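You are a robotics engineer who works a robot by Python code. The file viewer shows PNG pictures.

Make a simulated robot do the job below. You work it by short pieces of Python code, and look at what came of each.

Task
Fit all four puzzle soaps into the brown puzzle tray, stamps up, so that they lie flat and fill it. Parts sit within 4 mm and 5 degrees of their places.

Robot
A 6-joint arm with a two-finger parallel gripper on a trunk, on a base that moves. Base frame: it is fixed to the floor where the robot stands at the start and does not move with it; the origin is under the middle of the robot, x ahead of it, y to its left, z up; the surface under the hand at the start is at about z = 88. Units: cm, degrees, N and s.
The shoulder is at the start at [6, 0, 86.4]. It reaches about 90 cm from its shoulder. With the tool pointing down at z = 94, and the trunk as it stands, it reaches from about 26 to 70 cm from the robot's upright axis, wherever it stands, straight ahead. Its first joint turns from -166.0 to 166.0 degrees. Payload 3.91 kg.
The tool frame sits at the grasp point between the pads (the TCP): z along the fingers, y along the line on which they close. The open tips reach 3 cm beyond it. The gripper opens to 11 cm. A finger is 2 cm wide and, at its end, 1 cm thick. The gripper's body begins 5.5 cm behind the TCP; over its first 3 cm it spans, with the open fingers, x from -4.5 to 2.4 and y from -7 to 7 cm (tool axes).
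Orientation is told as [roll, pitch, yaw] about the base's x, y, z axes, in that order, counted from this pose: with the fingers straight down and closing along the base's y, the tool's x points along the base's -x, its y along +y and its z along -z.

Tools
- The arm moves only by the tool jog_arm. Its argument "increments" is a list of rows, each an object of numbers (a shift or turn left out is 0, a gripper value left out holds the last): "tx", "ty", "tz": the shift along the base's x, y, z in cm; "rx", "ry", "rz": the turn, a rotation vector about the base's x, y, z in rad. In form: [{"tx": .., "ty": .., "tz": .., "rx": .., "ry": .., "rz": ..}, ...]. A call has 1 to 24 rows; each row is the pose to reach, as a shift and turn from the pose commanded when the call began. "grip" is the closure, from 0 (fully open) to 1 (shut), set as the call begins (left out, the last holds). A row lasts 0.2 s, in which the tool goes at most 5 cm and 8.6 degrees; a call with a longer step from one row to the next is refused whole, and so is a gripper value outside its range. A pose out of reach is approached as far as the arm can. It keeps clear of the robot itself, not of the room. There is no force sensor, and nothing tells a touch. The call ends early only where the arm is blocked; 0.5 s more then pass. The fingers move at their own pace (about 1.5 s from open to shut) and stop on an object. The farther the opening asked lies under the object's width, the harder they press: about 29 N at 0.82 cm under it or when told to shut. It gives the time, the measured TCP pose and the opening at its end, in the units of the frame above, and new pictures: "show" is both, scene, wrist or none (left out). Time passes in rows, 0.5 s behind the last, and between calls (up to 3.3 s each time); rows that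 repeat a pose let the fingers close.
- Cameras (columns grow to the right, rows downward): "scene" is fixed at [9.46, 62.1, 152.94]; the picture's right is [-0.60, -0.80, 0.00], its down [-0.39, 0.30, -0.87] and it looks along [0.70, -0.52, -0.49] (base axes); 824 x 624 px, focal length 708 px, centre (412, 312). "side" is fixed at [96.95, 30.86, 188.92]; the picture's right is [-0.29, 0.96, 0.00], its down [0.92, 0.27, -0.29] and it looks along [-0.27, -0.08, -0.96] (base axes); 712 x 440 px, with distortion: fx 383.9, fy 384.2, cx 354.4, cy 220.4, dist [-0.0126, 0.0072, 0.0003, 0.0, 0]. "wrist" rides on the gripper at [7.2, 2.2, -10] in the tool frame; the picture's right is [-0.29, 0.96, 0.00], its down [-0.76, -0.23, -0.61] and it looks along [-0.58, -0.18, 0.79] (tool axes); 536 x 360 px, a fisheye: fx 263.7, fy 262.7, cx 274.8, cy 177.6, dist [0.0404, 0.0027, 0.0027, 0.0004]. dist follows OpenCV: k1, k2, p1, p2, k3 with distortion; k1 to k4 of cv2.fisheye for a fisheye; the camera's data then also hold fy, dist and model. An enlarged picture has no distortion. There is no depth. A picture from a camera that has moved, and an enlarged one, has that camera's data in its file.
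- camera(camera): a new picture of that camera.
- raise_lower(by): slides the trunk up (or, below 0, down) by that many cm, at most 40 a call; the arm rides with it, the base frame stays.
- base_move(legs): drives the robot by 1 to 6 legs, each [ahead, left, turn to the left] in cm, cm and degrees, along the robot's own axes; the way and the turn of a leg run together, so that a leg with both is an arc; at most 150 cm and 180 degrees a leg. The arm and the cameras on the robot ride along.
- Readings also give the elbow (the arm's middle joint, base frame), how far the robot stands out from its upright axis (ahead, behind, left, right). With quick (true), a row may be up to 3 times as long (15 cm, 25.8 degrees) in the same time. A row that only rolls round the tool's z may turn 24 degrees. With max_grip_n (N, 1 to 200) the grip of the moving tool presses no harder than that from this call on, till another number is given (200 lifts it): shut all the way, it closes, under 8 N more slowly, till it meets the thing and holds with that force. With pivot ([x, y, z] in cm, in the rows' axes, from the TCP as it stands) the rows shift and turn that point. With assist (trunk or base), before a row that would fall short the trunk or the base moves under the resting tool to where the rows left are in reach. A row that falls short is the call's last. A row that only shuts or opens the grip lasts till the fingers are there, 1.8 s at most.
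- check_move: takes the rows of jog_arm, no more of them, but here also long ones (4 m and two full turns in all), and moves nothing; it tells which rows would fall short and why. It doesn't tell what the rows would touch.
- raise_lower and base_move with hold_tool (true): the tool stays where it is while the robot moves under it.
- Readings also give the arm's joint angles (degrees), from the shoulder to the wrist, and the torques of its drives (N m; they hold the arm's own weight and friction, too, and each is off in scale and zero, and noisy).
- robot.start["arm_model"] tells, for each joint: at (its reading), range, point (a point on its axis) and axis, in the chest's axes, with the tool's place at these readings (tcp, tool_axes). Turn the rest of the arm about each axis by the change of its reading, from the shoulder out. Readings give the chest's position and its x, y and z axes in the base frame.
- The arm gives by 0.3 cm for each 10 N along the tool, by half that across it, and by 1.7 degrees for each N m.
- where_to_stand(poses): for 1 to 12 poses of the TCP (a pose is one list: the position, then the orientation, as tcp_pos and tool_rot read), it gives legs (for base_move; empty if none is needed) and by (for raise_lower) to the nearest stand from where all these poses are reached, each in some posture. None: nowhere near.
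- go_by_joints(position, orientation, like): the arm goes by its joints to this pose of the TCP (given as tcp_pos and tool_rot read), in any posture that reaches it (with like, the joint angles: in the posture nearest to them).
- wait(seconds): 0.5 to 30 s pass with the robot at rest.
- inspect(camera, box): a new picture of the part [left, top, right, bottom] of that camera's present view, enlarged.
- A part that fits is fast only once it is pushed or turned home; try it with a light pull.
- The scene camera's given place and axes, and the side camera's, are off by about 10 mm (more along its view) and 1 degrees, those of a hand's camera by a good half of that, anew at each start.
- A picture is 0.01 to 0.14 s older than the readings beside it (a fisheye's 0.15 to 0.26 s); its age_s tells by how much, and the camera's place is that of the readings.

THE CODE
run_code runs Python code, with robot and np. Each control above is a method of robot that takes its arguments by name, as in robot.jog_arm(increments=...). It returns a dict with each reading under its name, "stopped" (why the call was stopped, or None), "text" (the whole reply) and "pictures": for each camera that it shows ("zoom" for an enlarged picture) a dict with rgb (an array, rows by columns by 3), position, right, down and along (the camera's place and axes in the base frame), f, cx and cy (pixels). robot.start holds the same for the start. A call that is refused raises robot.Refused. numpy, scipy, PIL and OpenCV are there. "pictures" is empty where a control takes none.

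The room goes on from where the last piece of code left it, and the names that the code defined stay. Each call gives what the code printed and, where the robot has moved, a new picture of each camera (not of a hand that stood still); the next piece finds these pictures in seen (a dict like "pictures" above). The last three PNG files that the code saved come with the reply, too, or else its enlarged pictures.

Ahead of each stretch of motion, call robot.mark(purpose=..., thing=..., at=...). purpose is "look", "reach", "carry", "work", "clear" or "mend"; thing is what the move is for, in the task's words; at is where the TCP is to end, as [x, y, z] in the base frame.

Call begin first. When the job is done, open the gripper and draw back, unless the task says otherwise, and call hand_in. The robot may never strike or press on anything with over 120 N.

Request:
begin()

```text
The code runs in /workdir/runs/start0.
time_s: 0.0
tcp_pos: [39.47, -5.14, 112.96]
tool_rot: [0.0, 0.0, 0.0]
gripper_width: 11.01
joint angles: [8.9, 7.5, 0.0, 59.0, 0.0, 113.5, -8.9]
joint torques: [-0.04, -5.9, 0.02, -6.61, 0.01, -0.02, -0.03]
elbow: [7.7, -0.39, 123.0]
trunk travel left (down, up): [-30.4, 28.6]
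robot x, y, heading: [-0.24, 0.06, 0.1]
stands out: [44.0, 29.6, 29.6, 29.6]
chest position: [-0.09, -0.06, 86.42]
chest axes: [[1.0, 0.0, -0.0003], [0.0, 1.0, -0.0004], [0.0003, 0.0004, 1.0]]
at 0 s; pictures: scene, wrist, side
```

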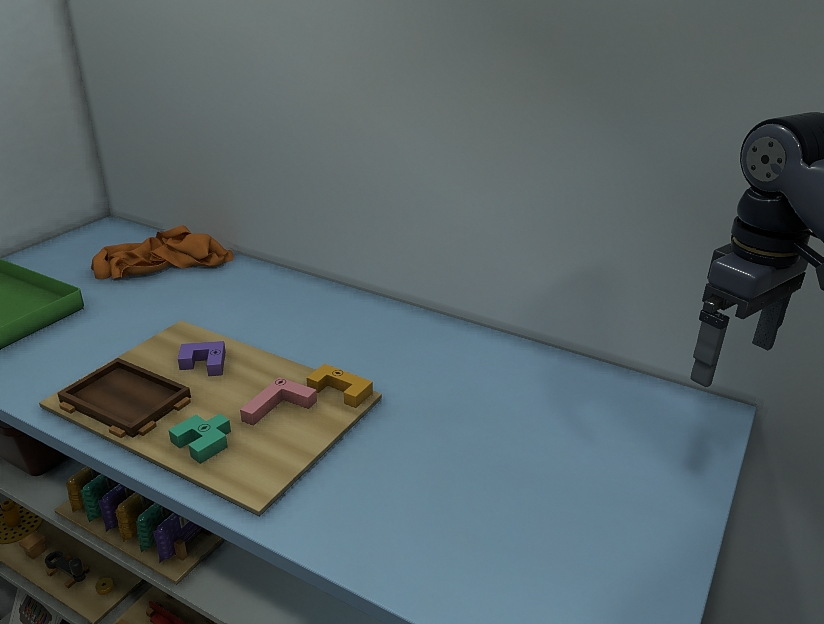

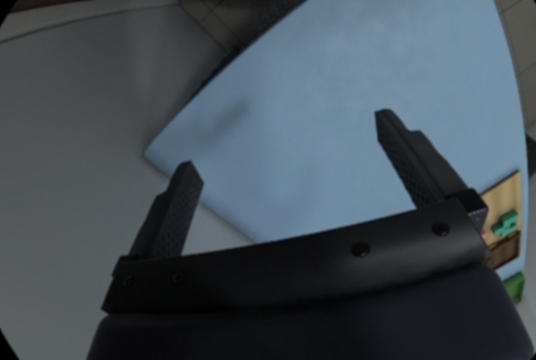

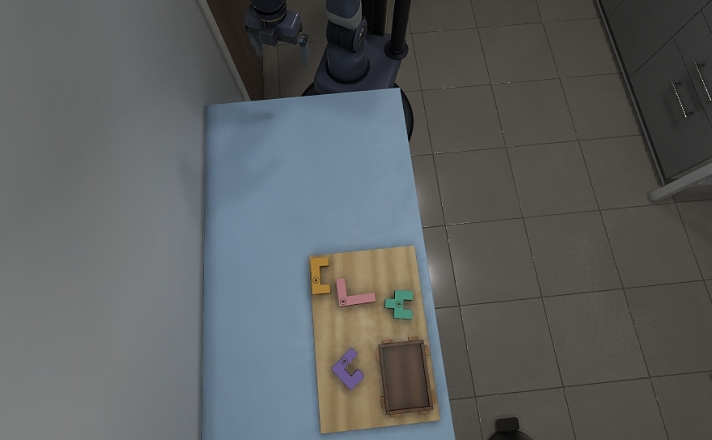

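```python
import json
print({k:v for k,v in robot.start.items() if k not in('pictures',)})
for k,p in robot.start['pictures'].items():
    print(k,{a:b for a,b in p.items() if a!='rgb'})
z1=robot.inspect(camera='side',box=[295,235,455,435])
z2=robot.inspect(camera='scene',box=[30,300,400,520])
for z in (z1,z2):
    print(z['text']); p=z['pictures']['zoom']; print({a:b for a,b in p.items() if a!='rgb'},p['rgb'].shape)
```

```text
{'stopped': None, 'text': 'time_s: 0.0\ntcp_pos: [39.47, -5.14, 112.96]\ntool_rot: [0.0, 0.0, 0.0]\ngripper_width: 11.01\njoint angles: [8.9, 7.5, 0.0, 59.0, 0.0, 113.5, -8.9]\njoint torques: [-0.04, -5.9, 0.02, -6.61, 0.01, -0.02, -0.03]\nelbow: [7.7, -0.39, 123.0]\ntrunk travel left (down, up): [-30.4, 28.6]\nrobot x, y, heading: [-0.24, 0.06, 0.1]\nstands out: [44.0, 29.6, 29.6, 29.6]\nchest position: [-0.09, -0.06, 86.42]\nchest axes: [[1.0, 0.0, -0.0003], [0.0, 1.0, -0.0004], [0.0003, 0.0004, 1.0]]', 'time_s': 0.0, 'tcp_pos': [39.47, -5.14, 112.96], 'tool_rot': [0.0, 0.0, 0.0], 'gripper_width': 11.01, 'joint angles': [8.9, 7.5, 0.0, 59.0, 0.0, 113.5, -8.9], 'joint torques': [-0.04, -5.9, 0.02, -6.61, 0.01, -0.02, -0.03], 'elbow': [7.7, -0.39, 123.0], 'trunk travel left (down, up)': [-30.4, 28.6], 'robot x, y, heading': [-0.24, 0.06, 0.1], 'stands out': [44.0, 29.6, 29.6, 29.6], 'chest position': [-0.09, -0.06, 86.42], 'chest axes': [[1.0, 0.0, -0.0003], [0.0, 1.0, -0.0004], [0.0003, 0.0004, 1.0]], 'arm_model': {'at': [8.86, 7.53, 0.0, 58.99, 0.0, 113.49, -8.86], 'range': [[-164.0, 164.0], [-84.0, 118.0], [0.0, 0.0], [2.0, 152.0], [-164.0, 164.0], [-115.0, 115.0], [-172.0, 172.0]], 'point': [[5.98, -0.03, -16.55], [5.98, -0.03, 0.02], [7.39, -0.26, 10.84], [7.74, -0.32, 36.5], [18.66, -2.02, 38.03], [39.37, -5.25, 47.14], [39.37, -5.25, 40.14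]], 'axis': [[0.0003, 0.0004, -1.0], [0.154, 0.9881, 0.0004], [0.0, 0.0, 0.0], [0.154, 0.9881, 0.0004], [0.9061, -0.1414, 0.3987], [0.154, 0.9881, 0.0004], [0.0003, 0.0003, -1.0]], 'slides': [False, False, False, False, False, False, False], 'tcp': [39.37, -5.25, 26.64], 'tool_axes': [[-1.0, 0.0, -0.0003], [0.0, 1.0, 0.0003], [0.0003, 0.0003, -1.0]]}}
scene {'position': array([  9.46,  62.1 , 152.94]), 'right': array([-0.6001, -0.7999,  0.    ]), 'down': array([-0.3943,  0.2958, -0.87  ]), 'along': array([ 0.696 , -0.5221, -0.493 ]), 'f': 708.3, 'cx': 412.0, 'cy': 312.0, 'age_s': 0.039}
wrist {'position': array([ 32.29,  -2.92, 123.07]), 'right': array([2.896e-01, 9.572e-01, 3.000e-04]), 'down': array([ 0.7594, -0.23  ,  0.6085]), 'along': array([ 0.5826, -0.1759, -0.7935]), 'f': 263.7, 'cx': 274.8, 'cy': 177.6, 'fy': 262.7, 'dist': array([0.0404, 0.0027, 0.0027, 0.0004]), 'model': 'fisheye', 'age_s': 0.218}
side {'position': array([ 96.95,  30.86, 188.92]), 'right': array([-0.2866,  0.9581,  0.    ]), 'down': array([ 0.9178,  0.2746, -0.2868]), 'along': array([-0.2747, -0.0822, -0.958 ]), 'f': 383.9, 'cx': 354.4, 'cy': 220.4, 'fy': 384.2, 'dist': array([-0.0126,  0.0072,  0.0003,  0.    ,  0.    ]), 'model': 'radial', 'age_s': 0.027}
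2.21 times; it has an f, cx and cy of its own
{'position': array([ 96.95,  30.86, 188.92]), 'right': array([-0.2866,  0.9581,  0.    ]), 'down': array([ 0.9178,  0.2746, -0.2868]), 'along': array([-0.2747, -0.0822, -0.958 ]), 'f': 847.3, 'cx': 310.3, 'cy': -32.3, 'age_s': 0.027} (443, 712, 3)
2.23 times; it has an f, cx and cy of its own
{'position': array([  9.46,  62.1 , 152.94]), 'right': array([-0.6001, -0.7999,  0.    ]), 'down': array([-0.3943,  0.2958, -0.87  ]), 'along': array([ 0.696 , -0.5221, -0.493 ]), 'f': 1577.4, 'cx': 850.7, 'cy': 93.8, 'age_s': 0.039} (624, 824, 3)
at 0 s; pictures: 002_zoom.png, 003_zoom.png
```

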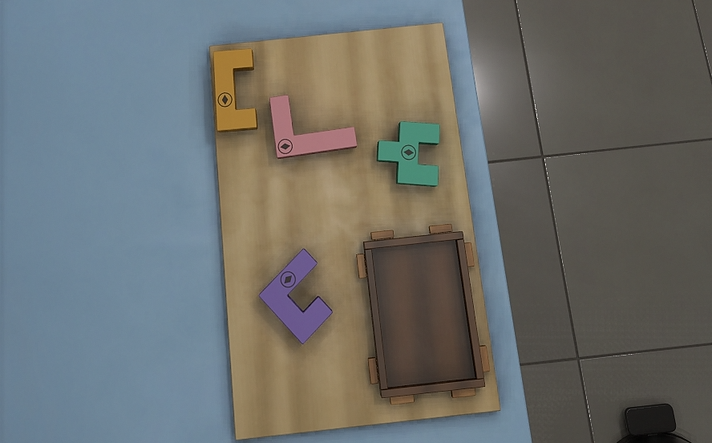

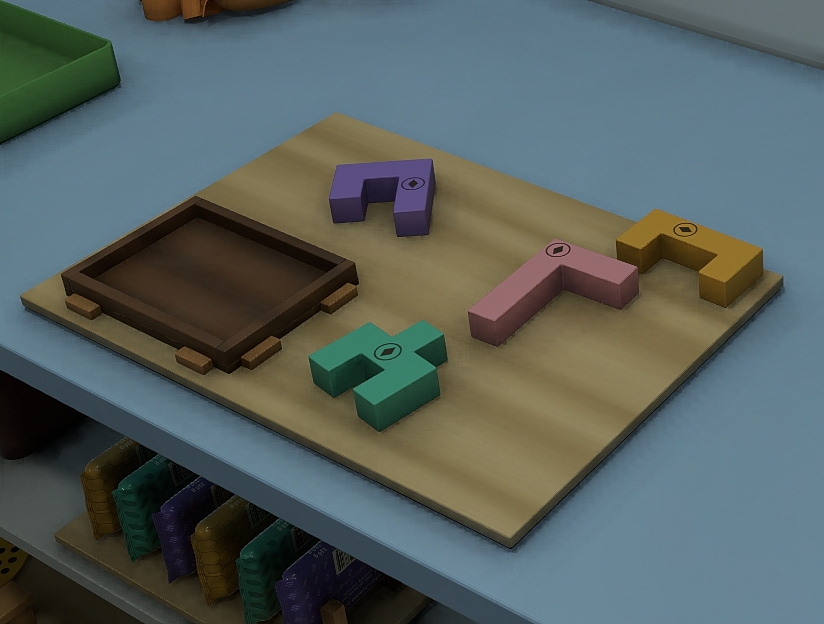

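```python
from PIL import Image
import cv2, pickle
Z={}
def insp(name,cam,box):
    z=robot.inspect(camera=cam,box=box); p=z['pictures']['zoom']; Z[name]=p
    Image.fromarray(p['rgb']).save(name+'.png'); print(name,z['text'],p['f'],p['cx'],p['cy'],p['rgb'].shape); return p
insp('sA','side',[300,248,422,324])
insp('sB','side',[320,335,446,425])
insp('sC','side',[270,230,470,440])
```

```text
sA 5.82 times; it has an f, cx and cy of its own 2235.6 317.4 -160.7 (443, 712, 3)
sB 4.89 times; it has an f, cx and cy of its own 1878.7 215.3 -561.0 (443, 712, 3)
sC 2.10 times; it has an f, cx and cy of its own 806.6 323.0 -20.2 (443, 712, 3)
at 0 s; pictures: sA.png, sB.png, sC.png
```

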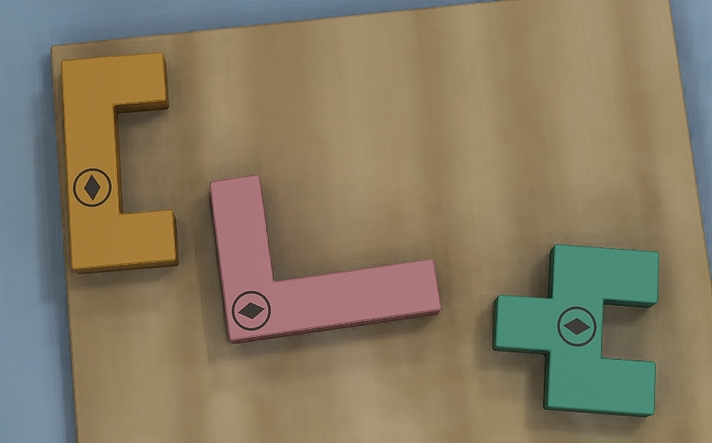

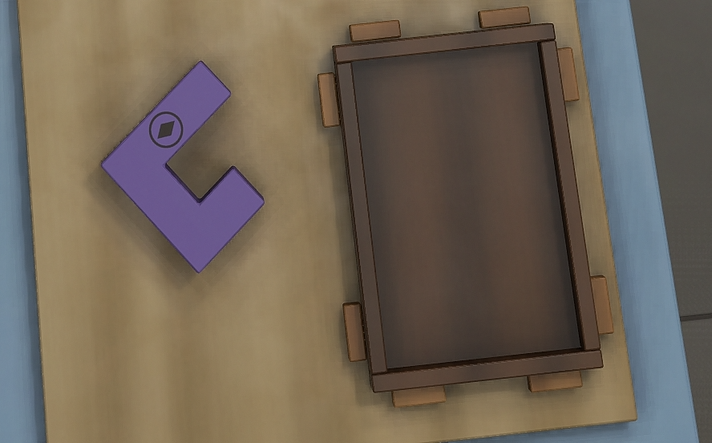

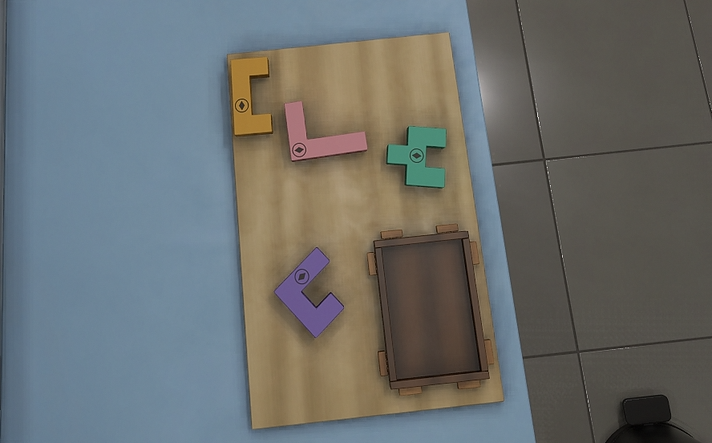

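```python
insp('cA','scene',[45,335,205,450])
insp('cB','scene',[230,345,390,445])
insp('cC','scene',[130,330,300,475])
```

```text
cA 5.15 times; it has an f, cx and cy of its own 3647.8 1890.1 -102.6 (624, 824, 3)
cB 5.15 times; it has an f, cx and cy of its own 3647.8 937.3 -115.5 (624, 824, 3)
cC 4.30 times; it has an f, cx and cy of its own 3048.2 1259.8 -77.5 (624, 824, 3)
at 0 s; pictures: cA.png, cB.png, cC.png
```

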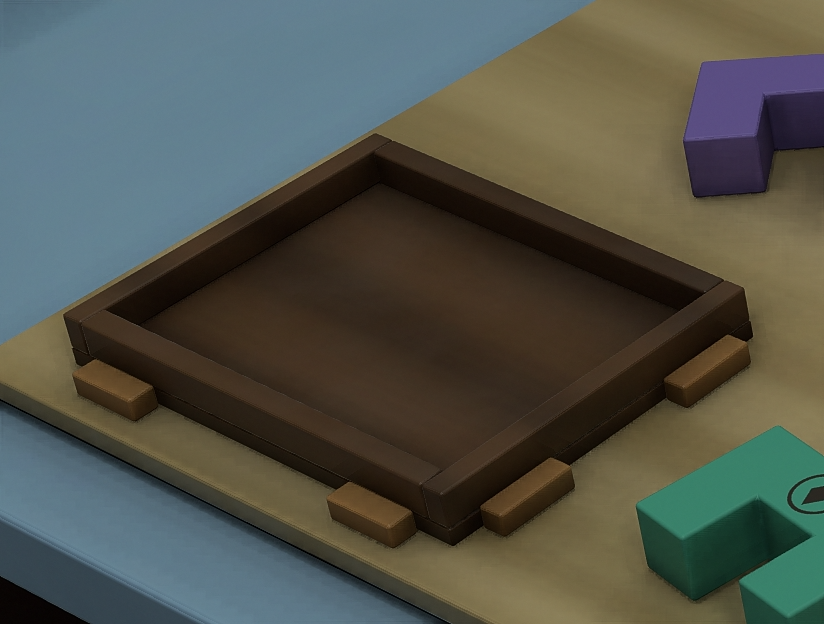

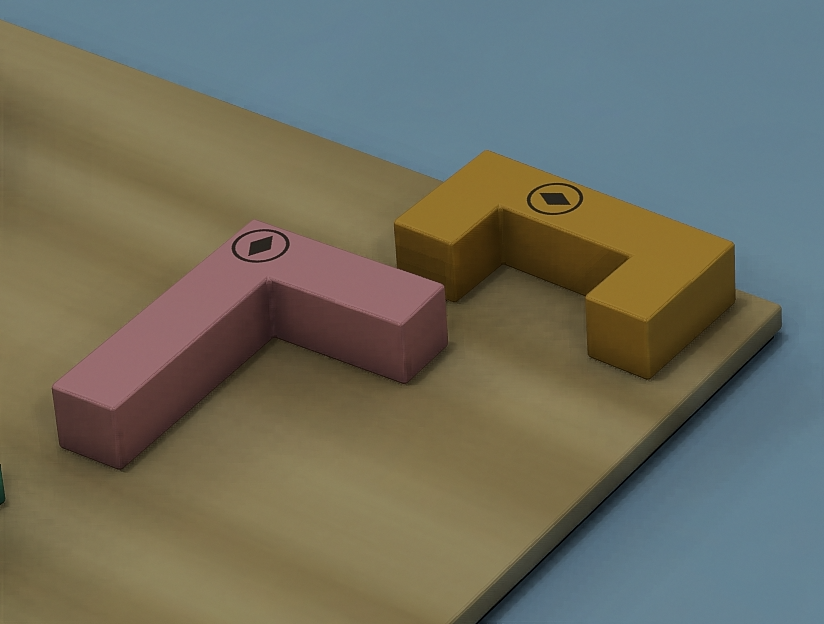

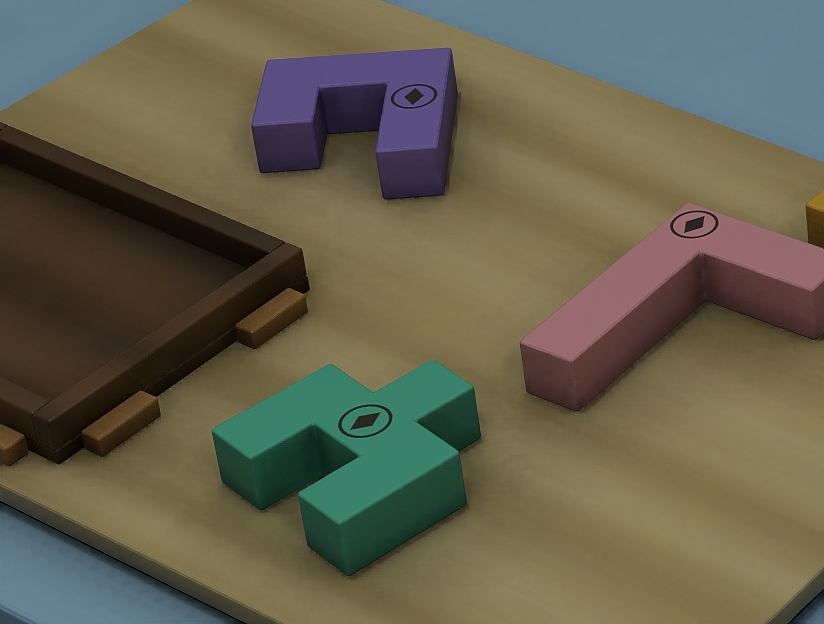

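```python
from scipy.optimize import least_squares
from scipy.spatial.transform import Rotation as Rot
np.set_printoptions(precision=2,suppress=True,linewidth=150)
def ray(p,uv):
    d=p['along']+p['right']*(uv[0]-p['cx'])/p['f']+p['down']*(uv[1]-p['cy'])/p['f']
    return d/np.linalg.norm(d)
def tri(p,a,q,b):
    d1,d2=ray(p,a),ray(q,b);A=np.c_[d1,-d2];t=np.linalg.lstsq(A,q['position']-p['position'],rcond=None)[0]
    x1=p['position']+t[0]*d1;x2=q['position']+t[1]*d2
    return (x1+x2)/2,np.linalg.norm(x1-x2)
def onz(p,uv,z):
    d=ray(p,uv);return p['position']+d*(z-p['position'][2])/d[2]
C={'yellow':('sA',[(62,60),(163,53),(167,101),(114,106),(119,213),(174,210),(177,262),(71,269)],'cB',[(735,242),(649,320),(587,294),(631,256),(499,207),(452,245),(395,221),(487,151)]),
'pink':('sA',[(209,181),(259,176),(273,281),(433,260),(440,310),(229,341)],'cB',[(445,285),(402,324),(269,279),(113,409),(52,388),(254,220)]),
'green':('sA',[(554,244),(658,251),(657,304),(603,301),(601,358),(655,361),(653,415),(547,408),(550,351),(496,348),(498,295),(552,298)],'cC',[(459,452),(339,524),(299,492),(359,456),(314,425),(253,460),(213,429),(332,364),(374,392),(435,360),(474,387),(414,420)]),
'purple':('sB',[(201,61),(231,92),(165,163),(200,201),(234,166),(264,199),(198,272),(101,164)],'cC',[(438,148),(376,151),(387,83),(320,87),(313,122),(252,125),(267,60),(451,48)]),
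'tray':('sB',[(333,46),(553,23),(602,367),(373,391)],'cA',[(743,287),(441,496),(64,315),(378,133)])}
for n,(a,A,b,B) in C.items():
    print(n)
    P=[]
    for u,v in zip(A,B):
        x,e=tri(Z[a],u,Z[b],v);P.append(x);print('  ',x,round(e,2))
    P=np.array(P);print(np.linalg.norm(np.roll(P,-1,0)-P,axis=1))
```

```text
yellow
   [82.13 14.78 92.09] 0.17
   [80.52 18.86 92.03] 0.02
   [82.5  19.68 92.12] 0.01
   [83.39 17.57 92.05] 0.11
   [87.76 19.28 92.06] 0.22
   [86.93 21.44 92.06] 0.06
   [88.99 22.19 92.06] 0.02
   [90.6  18.03 92.  ] 0.17
[4.39 2.14 2.28 4.7  2.31 2.19 4.47 9.07]
pink
   [85.33 22.55 92.07] 0.15
   [84.48 24.5  92.05] 0.02
   [88.6  26.42 92.06] 0.1
   [85.77 32.68 92.07] 0.01
   [87.71 33.55 92.  ] 0.02
   [91.53 25.37 92.03] 0.1
[2.13 4.55 6.86 2.12 9.03 6.81]
green
   [83.64 37.47 92.09] 0.02
   [82.64 41.79 92.11] 0.04
   [84.8  42.24 92.1 ] 0.15
   [85.35 40.06 92.07] 0.06
   [87.67 40.58 92.04] 0.05
   [87.13 42.77 92.08] 0.1
   [89.3  43.23 92.11] 0.1
   [90.3  38.92 92.04] 0.05
   [88.01 38.44 92.11] 0.04
   [88.53 36.2  92.02] 0.1
   [86.4  35.74 92.06] 0.01
   [85.87 37.98 92.15] 0.02
[4.43 2.21 2.25 2.38 2.26 2.22 4.42 2.34 2.3  2.18 2.3  2.29]
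purple
   [99.84 31.02 92.14] 0.07
   [100.81  32.88  92.25] 0.17
   [104.82  30.76  92.26] 0.19
   [105.96  32.87  92.31] 0.19
   [103.99  33.97  92.23] 0.14
   [105.   35.8  92.3] 0.22
   [109.    33.7   92.27] 0.22
   [105.75  27.83  92.23] 0.2
[2.1  4.54 2.4  2.26 2.09 4.51 6.71 6.72]
tray
   [97.33 37.09 91.81] 0.17
   [93.15 47.12 91.76] 0.02
   [107.52  53.02  91.84] 0.06
   [111.59  43.    91.91] 0.12
[10.87 15.54 10.82 15.43]
at 0 s; pictures: none, as the robot has not moved
```

```python
shapes={'yellow':["XX","X.","X.","XX"],'pink':["X...","X...","XXXX"],'green':[".XX","XX.",".XX"],'purple':["X..","X.X","XXX"]}
arr={k:np.array([[c=='X' for c in r] for r in v]) for k,v in shapes.items()}
sols=[]
def solve(names,grid,pl):
    if not names: sols.append((grid.copy(),dict(pl)));return
    n=names[0]
    for k in range(4):
        a=np.rot90(arr[n],k)
        for i in range(7-a.shape[0]):
            for j in range(5-a.shape[1]):
                sub=grid[i:i+a.shape[0],j:j+a.shape[1]]
                if (sub[a]=='.').all():
                    g=grid.copy();g[i:i+a.shape[0],j:j+a.shape[1]][a]={'yellow':'Y','pink':'K','green':'G','purple':'P'}[n]
                    solve(names[1:],g,{**pl,n:(k,i,j)})
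solve(list(arr),np.full((6,4),'.'),{})
for g,pl in sols: print('\n'.join(''.join(r) for r in g),pl)
S=robot.start['pictures']['side']; SC=robot.start['pictures']['scene']
for n,uv,z in [('bench corner front',(400,88),88),('front edge',(455,439),88),('back corner',(207,105),88),('back',(202,439),88),('obj floor',(508,425),0),('obj 40',(508,425),40),('white',(655,197),0),('white90',(655,197),90),('cab',(597,0),0),('cab2',(657,183),0)]:
    print(n,onz(S,uv,z))
insp('f1','side',[400,0,712,260])
insp('f2','side',[400,240,712,440])
insp('f3','side',[200,0,450,155])
```

```text
KKKK
PPPK
PGGK
PPGG
YGGY
YYYY {'yellow': (1, 4, 0), 'pink': (2, 0, 0), 'green': (2, 2, 1), 'purple': (3, 1, 0)}
YYYY
YGGY
GGPP
KGGP
KPPP
KKKK {'yellow': (3, 0, 0), 'pink': (0, 3, 0), 'green': (0, 1, 0), 'purple': (1, 2, 1)}
bench corner front [23.5  23.45 88.  ]
front edge [112.5   60.13  88.  ]
back corner [ 45.95 -30.8   88.  ]
back [129.5   3.3  88. ]
obj floor [113.92 106.96   0.  ]
obj 40 [110.33  90.85  40.  ]
white [-14.54 161.68   0.  ]
white90 [38.57 99.36 90.  ]
cab [-137.07  117.92    0.  ]
cab2 [-22.9  162.13   0.  ]
f1 1.69 times; it has an f, cx and cy of its own 650.5 101.6 375.3 (443, 712, 3)
f2 2.20 times; it has an f, cx and cy of its own 846.0 -81.8 -43.2 (443, 712, 3)
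f3 2.83 times; it has an f, cx and cy of its own 1088.0 439.7 627.6 (443, 712, 3)
at 0 s; pictures: f1.png, f2.png, f3.png
```

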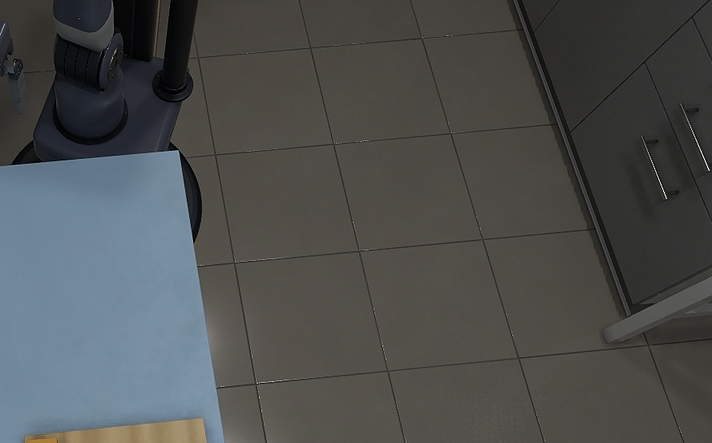

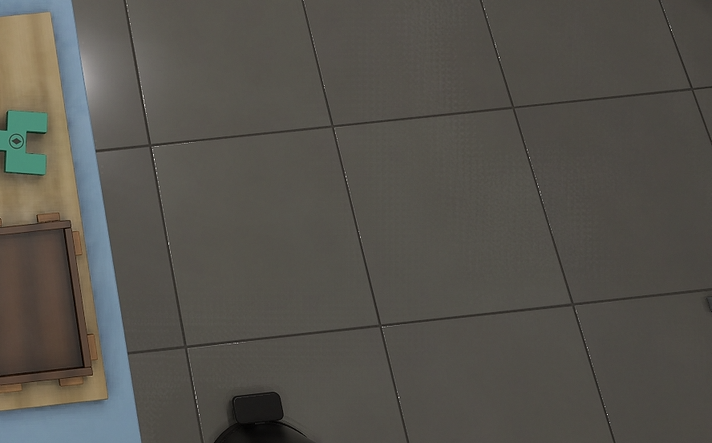

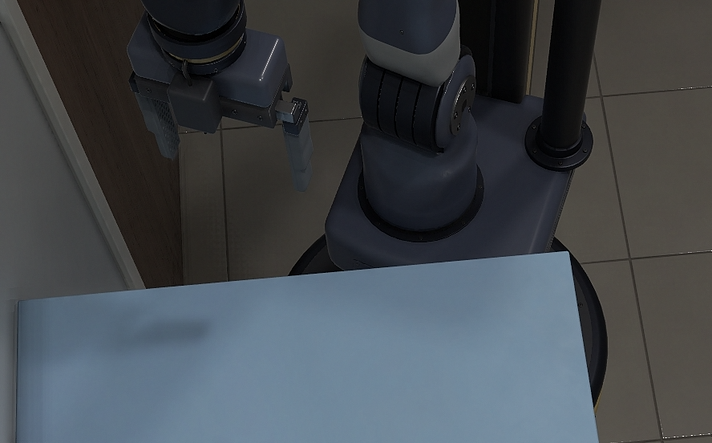

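```python
def below(p,top,ztop,bot):
    X=onz(p,top,ztop);d=ray(p,bot);t=np.dot(X[:2]-p['position'][:2],d[:2])/np.dot(d[:2],d[:2]);Y=p['position']+t*d
    return X,Y[2],ztop-Y[2]
print('pink',below(Z['cB'],(113,409),92.06,(122,470)))
print('pink',below(Z['cB'],(402,324),92.06,(406,384)))
print('yellow',below(Z['cB'],(649,320),92.06,(651,380)))
print('green',below(Z['cC'],(339,524),92.08,(349,576)))
print('purple',below(Z['cC'],(252,125),92.28,(260,173)))
print('tray in',below(Z['cA'],(376,151),91.9,(380,183)))
print('tray out',below(Z['cA'],(441,496),91.77,(453,546)))
insp('t1','scene',[100,345,150,385])
insp('t2','scene',[105,400,165,445])
insp('t3','side',[365,330,445,420])
```

```text
pink (array([85.79, 32.67, 92.06]), np.float64(89.97479021971206), np.float64(2.08520978028794))
pink (array([84.47, 24.51, 92.06]), np.float64(89.97809382364005), np.float64(2.0819061763599507))
yellow (array([80.49, 18.9 , 92.06]), np.float64(89.97288182414067), np.float64(2.087118175859331))
green (array([82.66, 41.76, 92.08]), np.float64(90.03678448634497), np.float64(2.043215513655028))
purple (array([105.08,  35.89,  92.28]), np.float64(90.20090430464228), np.float64(2.079095695357722))
tray in (array([110.66,  43.4 ,  91.9 ]), np.float64(90.76787098193557), np.float64(1.1321290180644326))
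tray out (array([93.14, 47.11, 91.77]), np.float64(90.08811276881099), np.float64(1.681887231189009))
t1 15.60 times; it has an f, cx and cy of its own 11049.5 4889.2 -514.8 (624, 824, 3)
t2 13.73 times; it has an f, cx and cy of its own 9727.4 4216.1 -1205.5 (624, 824, 3)
t3 4.89 times; it has an f, cx and cy of its own 1878.7 107.6 -536.3 (443, 712, 3)
at 0 s; pictures: t1.png, t2.png, t3.png
```

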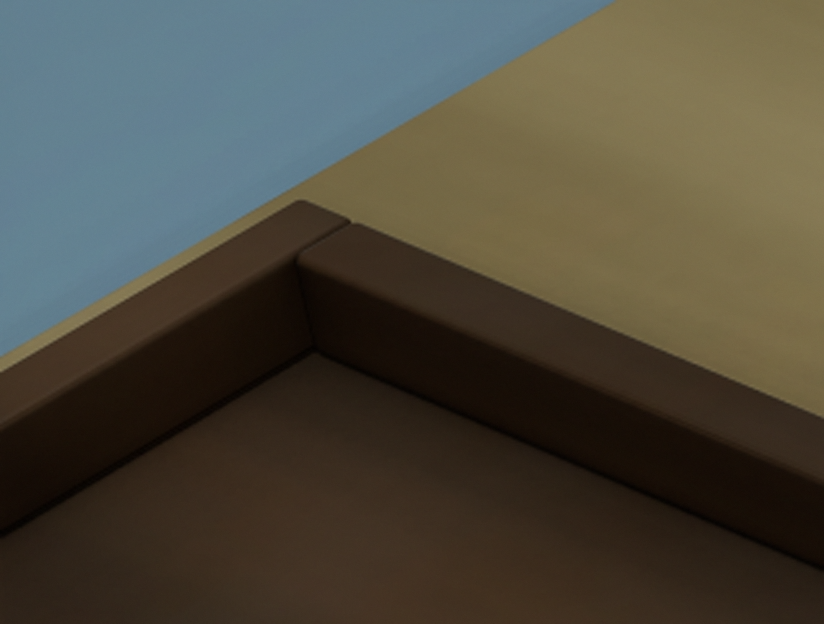

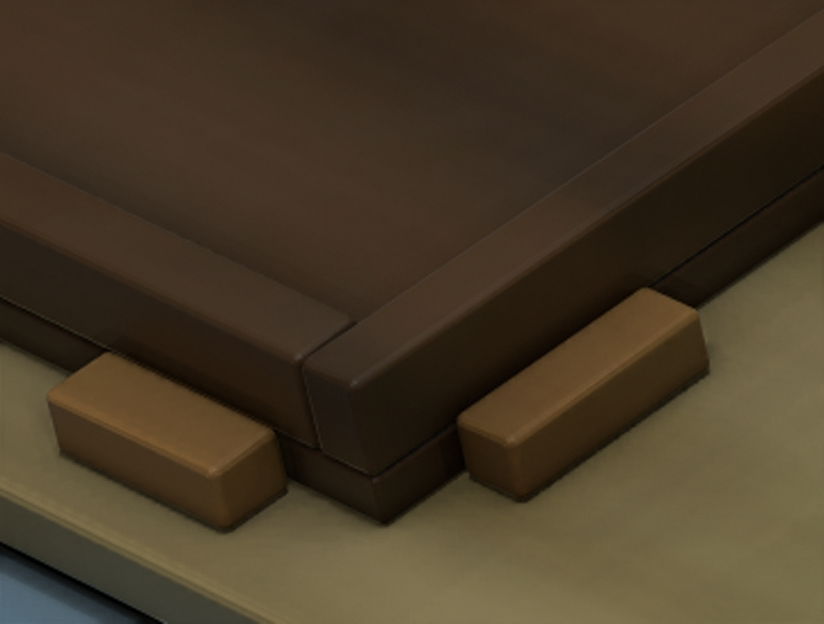

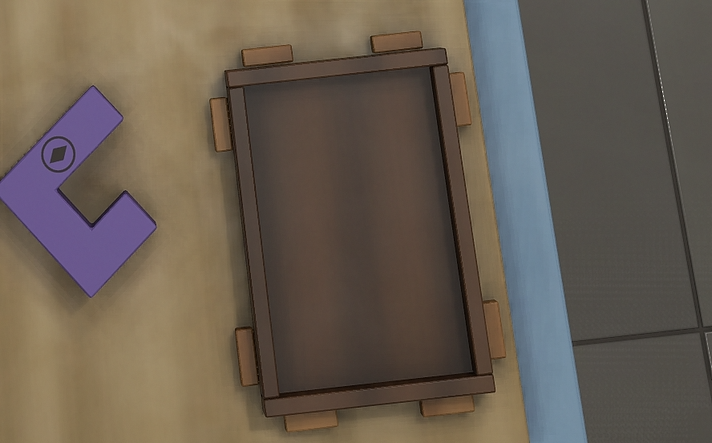

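```python
insp('s_y','side',[296,245,414,318])
insp('s_g','side',[325,265,443,338])
insp('s_p','side',[310,333,428,406])
insp('s_t1','side',[335,325,453,398])
insp('s_t2','side',[335,362,453,435])
insp('c_y','scene',[255,335,392,439])
insp('c_k','scene',[205,350,342,454])
insp('c_g','scene',[135,385,272,489])
insp('c_p','scene',[135,310,272,414])
insp('c_t','scene',[55,345,195,451])
insp('c_f','scene',[670,285,807,389])
insp('w_f1','wrist',[100,140,240,280])
insp('w_f2','wrist',[350,95,490,235])
Image.fromarray(np.clip((Z['c_f']['rgb']/255.)**0.6*255,0,255).astype('uint8')).save('a1.png')
Image.fromarray(np.clip((Z['w_f1']['rgb']/255.)**0.6*255,0,255).astype('uint8')).save('a2.png')
Image.fromarray(np.clip((Z['w_f2']['rgb']/255.)**0.6*255,0,255).astype('uint8')).save('a3.png')
print({a:b for a,b in Z['w_f1'].items() if a!='rgb'})
```

```text
s_y 6.03 times; it has an f, cx and cy of its own 2314.4 352.5 -147.0 (443, 712, 3)
s_g 6.02 times; it has an f, cx and cy of its own 2312.8 177.3 -267.5 (443, 712, 3)
s_p 6.02 times; it has an f, cx and cy of its own 2309.7 267.8 -676.7 (443, 712, 3)
s_t1 6.02 times; it has an f, cx and cy of its own 2309.7 117.0 -628.4 (443, 712, 3)
s_t2 6.01 times; it has an f, cx and cy of its own 2308.1 117.0 -851.5 (443, 712, 3)
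c_y 6.00 times; it has an f, cx and cy of its own 4249.8 943.0 -138.0 (624, 824, 3)
c_k 6.00 times; it has an f, cx and cy of its own 4249.8 1243.0 -228.0 (624, 824, 3)
c_g 6.00 times; it has an f, cx and cy of its own 4249.8 1663.0 -438.0 (624, 824, 3)
c_p 6.00 times; it has an f, cx and cy of its own 4249.8 1663.0 12.0 (624, 824, 3)
c_t 5.89 times; it has an f, cx and cy of its own 4168.9 2101.2 -194.2 (624, 824, 3)
c_f 6.00 times; it has an f, cx and cy of its own 4249.8 -1547.0 162.0 (624, 824, 3)
w_f1 3.03 times; it has an f, cx and cy of its own 798.7 642.1 145.0 (536, 536, 3)
w_f2 2.66 times; it has an f, cx and cy of its own 700.9 -205.3 313.3 (536, 536, 3)
{'position': array([ 32.29,  -2.92, 123.07]), 'right': array([0.29, 0.96, 0.  ]), 'down': array([ 0.76, -0.23,  0.61]), 'along': array([ 0.58, -0.18, -0.79]), 'f': 798.7, 'cx': 642.1, 'cy': 145.0, 'age_s': 0.218}
at 0 s; pictures: a1.png, a2.png, a3.png
```

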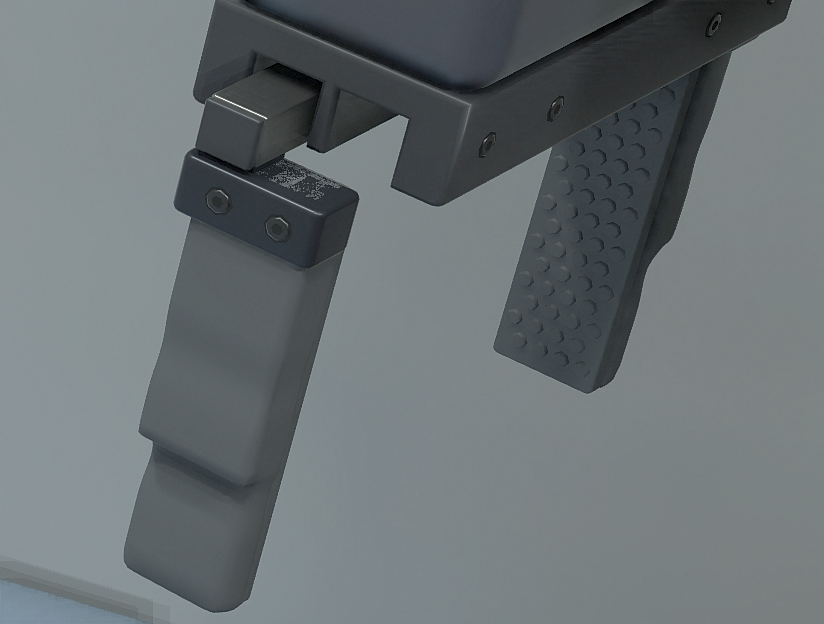

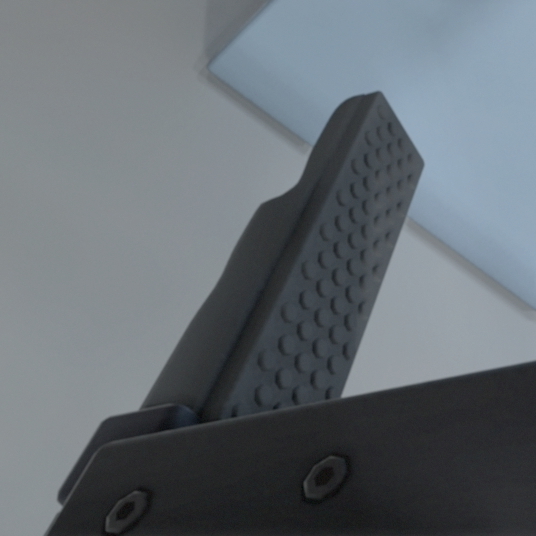

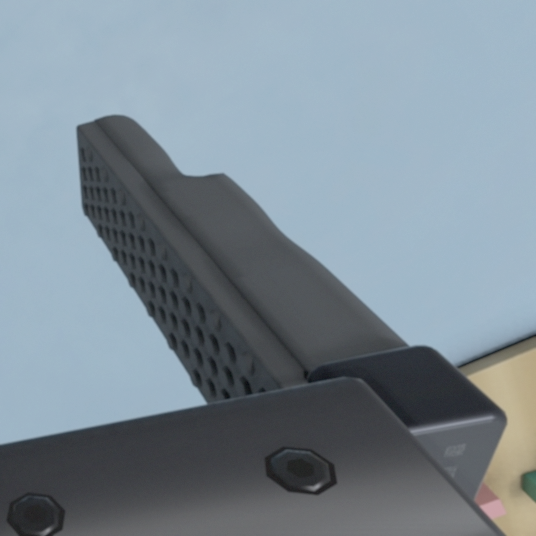

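```python
lib = r'''
import numpy as np, cv2
from scipy.optimize import least_squares
from scipy.spatial.transform import Rotation as Rot
from scipy.ndimage import map_coordinates, gaussian_filter, gaussian_filter1d
from PIL import Image
def T(R=None,t=(0,0,0)):
    M=np.eye(4)
    if R is not None: M[:3,:3]=R
    M[:3,3]=t; return M
def Rz(a): return Rot.from_euler('z',a,degrees=True).as_matrix()
def T6(v): return T(Rot.from_rotvec(np.radians(v[3:6])).as_matrix(),v[:3])
def to6(M): return np.r_[M[:3,3],np.degrees(Rot.from_matrix(M[:3,:3]).as_rotvec())]
inv=np.linalg.inv
def camT(p):
    R=np.c_[p['right'],p['down'],p['along']];U,_,V=np.linalg.svd(R);return T(U@V,p['position'])
def ap(M,X): return np.asarray(X)@M[:3,:3].T+M[:3,3]
def proj(p,C,X):
    Y=(np.asarray(X)-C[:3,3])@C[:3,:3]
    return np.stack([p['f']*Y[...,0]/Y[...,2]+p['cx'],p['f']*Y[...,1]/Y[...,2]+p['cy']],-1)
# outlines in (row,col) cell corners, as they lie in the tray (x=row, y=col), origin = tray middle
OUT={'yellow':[(0,0),(2,0),(2,1),(1,1),(1,3),(2,3),(2,4),(0,4)],
'green':[(1,1),(2,1),(2,0),(3,0),(3,1),(4,1),(4,3),(3,3),(3,2),(2,2),(2,3),(1,3)],
'purple':[(2,2),(3,2),(3,3),(4,3),(4,1),(5,1),(5,4),(2,4)],
'pink':[(3,0),(6,0),(6,4),(5,4),(5,1),(3,1)]}
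def outline(n,pitch,g):
    P=(np.array(OUT[n],float)-[3,2])*pitch
    d=np.roll(P,-1,0)-P;d/=np.linalg.norm(d,axis=1)[:,None];nn=np.c_[d[:,1],-d[:,0]]
    return P-g*(nn+np.roll(nn,1,0))
def rect(x0,x1,y0,y1): return np.array([(x0,y0),(x1,y0),(x1,y1),(x0,y1)],float)
def edges(P,z0,z1):
    E=[];N=len(P);d=np.roll(P,-1,0)-P;d=d/np.linalg.norm(d,axis=1)[:,None];nn=np.c_[d[:,1],-d[:,0],np.zeros(N)]
    for i in range(N):
        a,b=P[i],P[(i+1)%N]
        E.append((np.r_[a,z1],np.r_[b,z1],nn[i],np.array([0,0,1.]),'top',i))
        E.append((np.r_[a,z0],np.r_[b,z0],nn[i],np.array([0,0,-1.]),'bot',i))
        cv=d[i-1,0]*d[i,1]-d[i-1,1]*d[i,0]>0
        E.append((np.r_[a,z0],np.r_[a,z1],nn[i-1],nn[i],'ver' if cv else 'con',i))
    return E
def inpoly(Q,P):
    x,y=Q[...,0],Q[...,1];c=np.zeros(x.shape,bool)
    for i in range(len(P)):
        a,b=P[i],P[(i+1)%len(P)]
        if abs(a[1]-b[1])<1e-9: continue
        c^=((a[1]>y)!=(b[1]>y))&(x<(b[0]-a[0])*(y-a[1])/(b[1]-a[1])+a[0])
    return c
def grow(P,m):
    d=np.roll(P,-1,0)-P;d=d/np.linalg.norm(d,axis=1)[:,None];nn=np.c_[d[:,1],-d[:,0]]
    return P+m*(nn+np.roll(nn,1,0))
def hidden(X,cam,prisms,skip=None,margin=0.12):
    D=cam-X;D/=np.linalg.norm(D,axis=1)[:,None];ts=np.r_[np.arange(0.1,4,0.08),np.arange(4,22,0.2)]
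    Q=X[:,None]+D[:,None]*ts[None,:,None];h=np.zeros(len(X),bool)
    for k,(M,P,z0,z1) in prisms.items():
        m=-0.01 if k==skip else (margin if not (k.startswith('tray') and skip and skip.startswith('tray')) else -0.01)
        L=ap(inv(M),Q);ins=inpoly(L,grow(P,m))&(L[...,2]>z0-m)&(L[...,2]<z1+m)
        if m>0:
            near=inpoly(L,grow(P,-0.01))&(L[...,2]>z0+0.01)&(L[...,2]<z1-0.01)
            ins=near|(ins&(ts[None]>0.45))
        h|=ins.any(1)
    return h
def epts(e,s,M,cam,r):
    a,b,n1,n2=e[:4];X=a+(b-a)*s[:,None];c=ap(inv(M),cam);v=c-X
    f1=v@n1;f2=v@n2;t=(b-a)/np.linalg.norm(b-a)
    sil=(f1*f2<0)
    w=np.cross(v,t);w/=np.linalg.norm(w,axis=1)[:,None];w*=np.sign(w@(n1+n2))[:,None]
    w=np.where(sil[:,None],w,(n1+n2)/np.sqrt(2))
    return ap(M,X-r*(n1+n2)+r*w),sil,(f1>0)|(f2>0),f1/np.linalg.norm(v,axis=1),f2/np.linalg.norm(v,axis=1)
def prep(p):
    if 'g' not in p: p['g']=np.sqrt(gaussian_filter(p['rgb'].astype(float),(0.7,0.7,0))/255.+0.01)
    return p['g']
def measure(p,C,prisms,keys,r,rng_cm,step=0.25,use=None,thr=0.004,crease=False):
    g=prep(p);H,W=g.shape[:2];obs=[];cam=C[:3,3]
    for k in keys:
        M,P,z0,z1=prisms[k]
        for ei,e in enumerate(edges(P,z0,z1)):
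            if e[4]=='con' or (use and not use(k,e)): continue
            L=np.linalg.norm(e[1]-e[0]);n=int((L-0.5)/step)+1
            if n<1: continue
            s=np.linspace(0.25,L-0.25,n)/L
            X,sil,vis,f1,f2=epts(e,s,M,cam,r)
            if not vis.any(): continue
            Y=ap(inv(C),X)
            if (Y[:,2]<1).any(): continue
            uv=proj(p,C,X);tt=proj(p,C,X+M[:3,:3]@(e[1]-e[0])/L*0.01)-uv;sc=np.linalg.norm(tt,axis=1)/0.01;tt/=np.linalg.norm(tt,axis=1)[:,None]
            nr=np.c_[-tt[:,1],tt[:,0]];ppc=p['f']/Y[:,2]
            ok=vis&(uv[:,0]>8)&(uv[:,0]<W-8)&(uv[:,1]>8)&(uv[:,1]<H-8)&(sc>0.3*ppc)
            if not crease: ok&=sil
            if not ok.any(): continue
            X0=ap(M,e[0]+(e[1]-e[0])*s[:,None]);ok&=~hidden(X0,cam,prisms,k)
            for i in np.where(ok)[0]:
                R=max(2.5,rng_cm*ppc[i]);o=np.arange(-R-2,R+2.01,0.25);tl=np.linspace(-0.5,0.5,5)*step*sc[i]
                Q=uv[i]+o[:,None,None]*nr[i]+tl[None,:,None]*tt[i]
                pr=np.stack([map_coordinates(g[...,c],[Q[...,1]-0.5,Q[...,0]-0.5],order=1,mode='nearest').mean(1) for c in range(3)],1)
                d=gaussian_filter1d(pr,max(2,0.008*ppc[i]*4),axis=0,order=1)*4
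                lum=d.mean(1);ch=d-lum[:,None]
                m=np.sqrt((lum**2)*(0.35 if (sil[i] and not k.startswith('tray') and not k.startswith('fin')) else 3)+3*(ch**2).sum(1))
                mw=m*np.exp(-0.5*(o/(1.2*R))**2);mw[:8]=0;mw[-8:]=0
                j=mw.argmax()
                if m[j]<thr or j<=8 or j>=len(o)-9: continue
                lo=j;hi=j
                while lo>0 and m[lo-1]>0.6*m[j] and j-lo<16: lo-=1
                while hi<len(o)-1 and m[hi+1]>0.6*m[j] and hi-j<16: hi+=1
                ww=m[lo:hi+1]-0.6*m[j];oo=(o[lo:hi+1]*ww).sum()/ww.sum()
                obs.append((k,ei,s[i],uv[i]+oo*nr[i],nr[i],ppc[i],bool(sil[i]),e[4]))
    G={}
    for o in obs: G.setdefault((o[0],o[1]),[]).append(o)
    return [dict(k=k,ei=ei,s=np.array([o[2] for o in v]),uv=np.array([o[3] for o in v]),n=np.array([o[4] for o in v]),ppc=np.array([o[5] for o in v]),sil=np.array([o[6] for o in v]),kind=v[0][7]) for (k,ei),v in G.items()]
def resid(p,C,prisms,obs,r,EE=None):
    out=[];EE={} if EE is None else EE
    for o in obs:
        M,P,z0,z1=prisms[o['k']]
        if o['k'] not in EE: EE[o['k']]=edges(P,z0,z1)
        X=epts(EE[o['k']][o['ei']],o['s'],M,C[:3,3],r)[0]
        out.append(((proj(p,C,X)-o['uv'])*o['n']).sum(1)/o['ppc'])
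    return out
def draw(p,C,prisms,obs,r,name=None,gam=0.75,keys=None):
    im=np.ascontiguousarray(np.clip((p['rgb']/255.)**gam*255,0,255).astype('uint8'))
    for k in (keys or []):
        M,P,z0,z1=prisms[k]
        for e in edges(P,z0,z1):
            X=ap(M,e[0]+(e[1]-e[0])*np.linspace(0,1,int(np.linalg.norm(e[1]-e[0])*8)+2)[:,None]);X=X[~hidden(X,C[:3,3],prisms,k,0)]
            X=X[ap(inv(C),X)[:,2]>1]
            for q in proj(p,C,X): cv2.circle(im,(int(np.clip(q[0],-9,9999)),int(np.clip(q[1],-9,9999))),0,(255,255,255),-1)
    for o,rs in zip(obs,resid(p,C,prisms,obs,r)):
        for q,x in zip(o['uv'],rs): cv2.circle(im,(int(q[0]),int(q[1])),1,(0,255,0) if abs(x)<0.02 else (255,255,0) if abs(x)<0.05 else (255,0,0),-1)
    if name: Image.fromarray(im).save(name)
    return im
'''
open('lib.py','w').write(lib);exec(lib)
# initial poses from the triangulated corners
def fit2(A,B):
    a,b=A.mean(0),B.mean(0);Hh=(A-a).T@(B-b);th=np.degrees(np.arctan2(Hh[0,1]-Hh[1,0],Hh[0,0]+Hh[1,1]));R=Rz(th)[:2,:2];t=b-R@a
    return t,th,np.abs(A@R.T+t-B).max()
init={}
for n in OUT:
    a,A,b,B=C[n];P=np.array([tri(Z[a],u,Z[b],v)[0][:2] for u,v in zip(A,B)])[::-1]
    O=outline(n,2.3,0.08)
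    best=min((fit2(O,np.roll(P,k,0)) for k in range(len(P))),key=lambda x:x[2]);init[n]=best;print(n,best)
```

```text
yellow (array([83.88, 22.77]), np.float64(111.31494367558162), np.float64(0.041476123444212476))
green (array([87.59, 40.62]), np.float64(12.595889863187681), np.float64(0.061831688439554))
purple (array([103.9 ,  33.93]), np.float64(-118.38039075409898), np.float64(0.06914457743785363))
pink (array([83.4 , 26.62]), np.float64(24.65065730090887), np.float64(0.04980014126368815))
at 0 s; pictures: none, as the robot has not moved
```

```python
par={'dims':np.array([2.3,0.08,2.05,0.08]),  # pitch, inset, height, bevel
     'tdims':np.array([6.95,4.65,0.8,0.6,1.75]), # half inner length, width, wall, floor, top
     'zb':np.array([90.0]),'tray':np.array([102.4,45.06,22.3]),'scene':np.zeros(6),'side':np.zeros(6)}
for n in OUT: par[n]=np.r_[init[n][0],init[n][1]]
def world(q):
    pr={};pi,g,h,r=q['dims'];zb=q['zb'][0]
    for n in OUT: pr[n]=(T(Rz(q[n][2]),[q[n][0],q[n][1],zb]),outline(n,pi,g),0,h)
    a,b,w,fl,tp=q['tdims'];M=T(Rz(q['tray'][2]),[q['tray'][0],q['tray'][1],zb])
    pr['tray0']=(M,rect(-a-w,a+w,-b-w,b+w),0,fl)
    pr['tray1']=(M,rect(-a-w,-a,-b-w,b+w),fl,tp);pr['tray2']=(M,rect(a,a+w,-b-w,b+w),fl,tp)
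    pr['tray3']=(M,rect(-a,a,-b-w,-b),fl,tp);pr['tray4']=(M,rect(-a,a,b,b+w),fl,tp)
    return pr
def use(k,e):
    if k=='tray0': return False
    if k.startswith('tray'):
        if e[4]!='top': return False
        return not (k in('tray3','tray4') and e[5] in(1,3))
    return e[4]!='bot'
fixed={k:('side' if k[0]=='s' else 'scene') for k in ['s_y','s_g','s_p','s_t1','s_t2','c_y','c_k','c_g','c_p','c_t']}
C0={'side':camT(S),'scene':camT(SC)}
def fcam(q,c): return C0[c]@T6(q[c])
def solve(par,free,fun,fs=1.0,nfev=30):
    def un(x):
        q=dict(par);i=0
        for k in free: q[k]=x[i:i+len(par[k])];i+=len(par[k])
        return q
    R=least_squares(lambda x:fun(un(x)),np.concatenate([par[k] for k in free]),loss='soft_l1',f_scale=fs,max_nfev=nfev,x_scale='jac')
    return un(R.x),R
import time
for it,rg in enumerate([0.25,0.12,0.08]):
    t0=time.time();pr=world(par)
    OB={k:measure(Z[k],fcam(par,c),pr,list(pr),par['dims'][3],rg,use=use,crease=False) for k,c in fixed.items()}
    def fun(q):
        pr=world(q);EE={};o=[]
        for k,c in fixed.items(): o+=[x/0.02 for x in resid(Z[k],fcam(q,c),pr,OB[k],q['dims'][3],EE)]
        o+=[q['scene']/[.7,.7,1.2,.6,.6,.6]*0.3,q['side']/[.7,.7,1.2,.6,.6,.6]*0.3,(q['dims'][2:]-[2.05,0.08])/[0.1,0.02],(q['tdims'][2:]-[0.8,0.6,1.75])/[0.05,0.01,0.1]]
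        return np.concatenate(o)
    par,R=solve(par,list(par),fun,nfev=12)
    print(it,len(R.fun),np.median(np.abs(R.fun))*0.02,time.time()-t0)
np.set_printoptions(precision=3)
for k,v in par.items(): print(k,v)
pr=world(par)
for k in ['s_g','c_t','c_k']: draw(Z[k],fcam(par,fixed[k]),pr,OB[k],par['dims'][3],'d_'+k+'.png',keys=list(pr))
```

```text
0 1707 0.012430013698959208 17.069939136505127
1 1684 0.0050849255694936715 19.39141583442688
2 1702 0.004141696662470262 17.618061304092407
dims [ 2.347  0.095  2.063 -0.024]
tdims [7.192 4.856 0.602 0.6   1.737]
zb [88.604]
tray [102.636  44.181  22.582]
scene [ 0.301 -0.267 -1.466 -0.347  0.641 -0.481]
side [ 0.534  0.457 -0.169  0.382 -0.994  0.112]
yellow [ 83.797  21.31  111.579]
green [87.577 39.634 12.531]
purple [ 104.303   32.804 -118.634]
pink [83.306 25.306 24.855]
at 0 s; pictures: d_s_g.png, d_c_t.png, d_c_k.png
```

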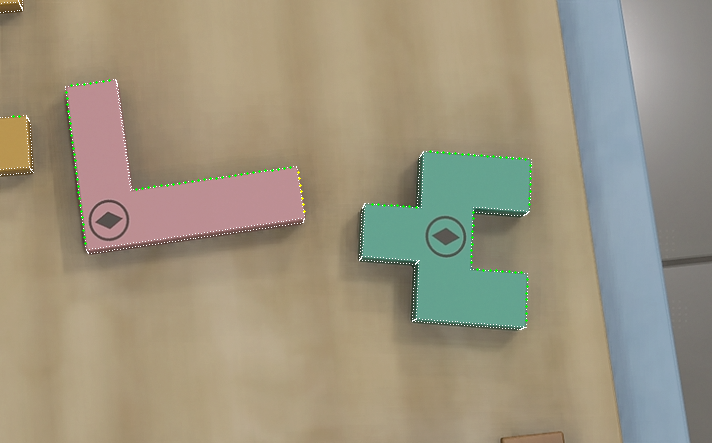

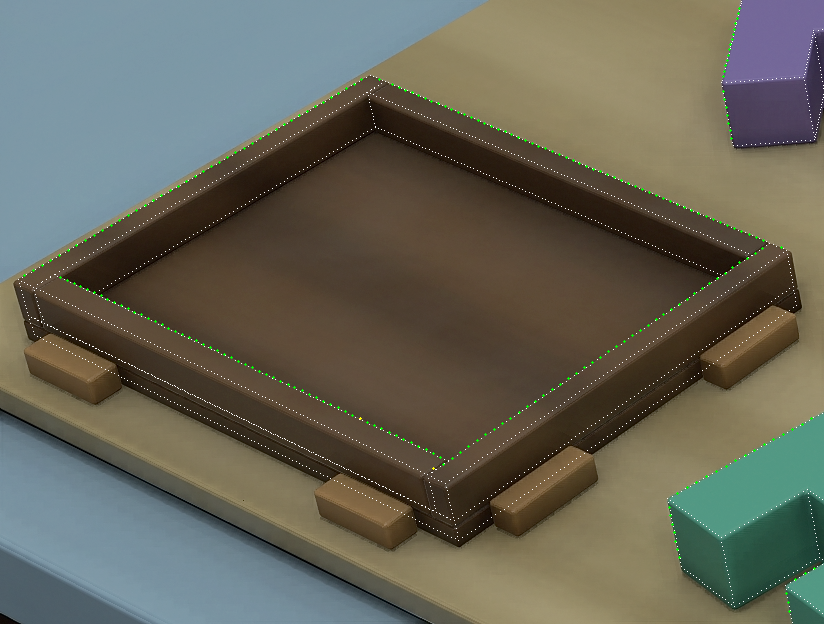

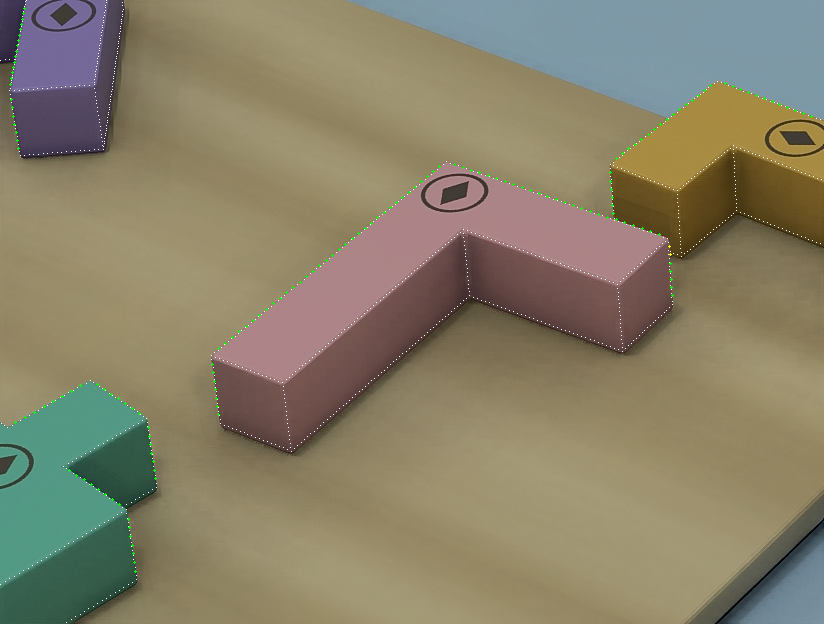

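```python
par['tdims']=np.array([7.08,4.74,0.8,0.6,1.8]);par['dims'][3]=0.07
def use(k,e):
    if k=='tray0': return False
    if k.startswith('tray'):
        inner={'tray1':1,'tray2':3,'tray3':2,'tray4':0}[k]
        if e[4]=='bot': return False
        if e[4]!='top': return False
        return not (k in('tray3','tray4') and e[5] in(1,3))
    return e[4]!='bot'
def wts(obs): return [np.where(o['sil'],1,0.4) for o in obs]
for it,rg in enumerate([0.15,0.08]):
    t0=time.time();pr=world(par)
    OB={k:measure(Z[k],fcam(par,c),pr,list(pr),par['dims'][3],rg,use=use,crease=(c=='scene')) for k,c in fixed.items()}
    def fun(q):
        pr=world(q);EE={};o=[]
        for k,c in fixed.items(): o+=[x*w/0.02 for x,w in zip(resid(Z[k],fcam(q,c),pr,OB[k],q['dims'][3],EE),wts(OB[k]))]
        o+=[q['scene']/[.7,.7,1.2,.6,.6,.6]*0.3,q['side']/[.7,.7,1.2,.6,.6,.6]*0.3,(q['dims'][2:]-[2.05,0.07])/[0.1,0.003],(q['tdims'][2:]-[0.8,0.6,1.75])/[0.05,0.01,0.1]]
        return np.concatenate(o)
    par,R=solve(par,list(par),fun,nfev=8)
    print(it,len(R.fun),np.median(np.abs(R.fun))*0.02,time.time()-t0)
for k,v in par.items(): print(k,v)
pr=world(par)
for k in ['s_t1','c_t','c_g']: draw(Z[k],fcam(par,fixed[k]),pr,OB[k],par['dims'][3],'d_'+k+'.png',keys=list(pr))
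print(robot.where_to_stand(poses=[[85,17,93,0,0,-68],[102.5,44.5,94,0,0,-68],[104,32,93,0,0,-113],[97,42,94,0,0,-157],[108,47,94,0,0,22]])['text'])
```

```text
0 2590 0.01675574381106655 8.796689510345459
1 2434 0.011052548039344568 11.809425592422485
dims [ 2.346  0.074  2.072 -0.002]
tdims [7.146 4.803 0.715 0.6   1.72 ]
zb [88.6]
tray [102.611  44.153  22.588]
scene [ 0.286 -0.261 -1.321 -0.347  0.637 -0.461]
side [ 0.532  0.437 -0.298  0.389 -0.996  0.076]
yellow [ 83.796  21.314 111.597]
green [87.582 39.626 12.517]
purple [ 104.277   32.787 -118.445]
pink [83.309 25.318 24.854]
legs: [[52.5, 67.5, 0.0]]
by: 20.0
at 0 s; pictures: scene, wrist, side, d_s_t1.png, d_c_t.png, d_c_g.png
```

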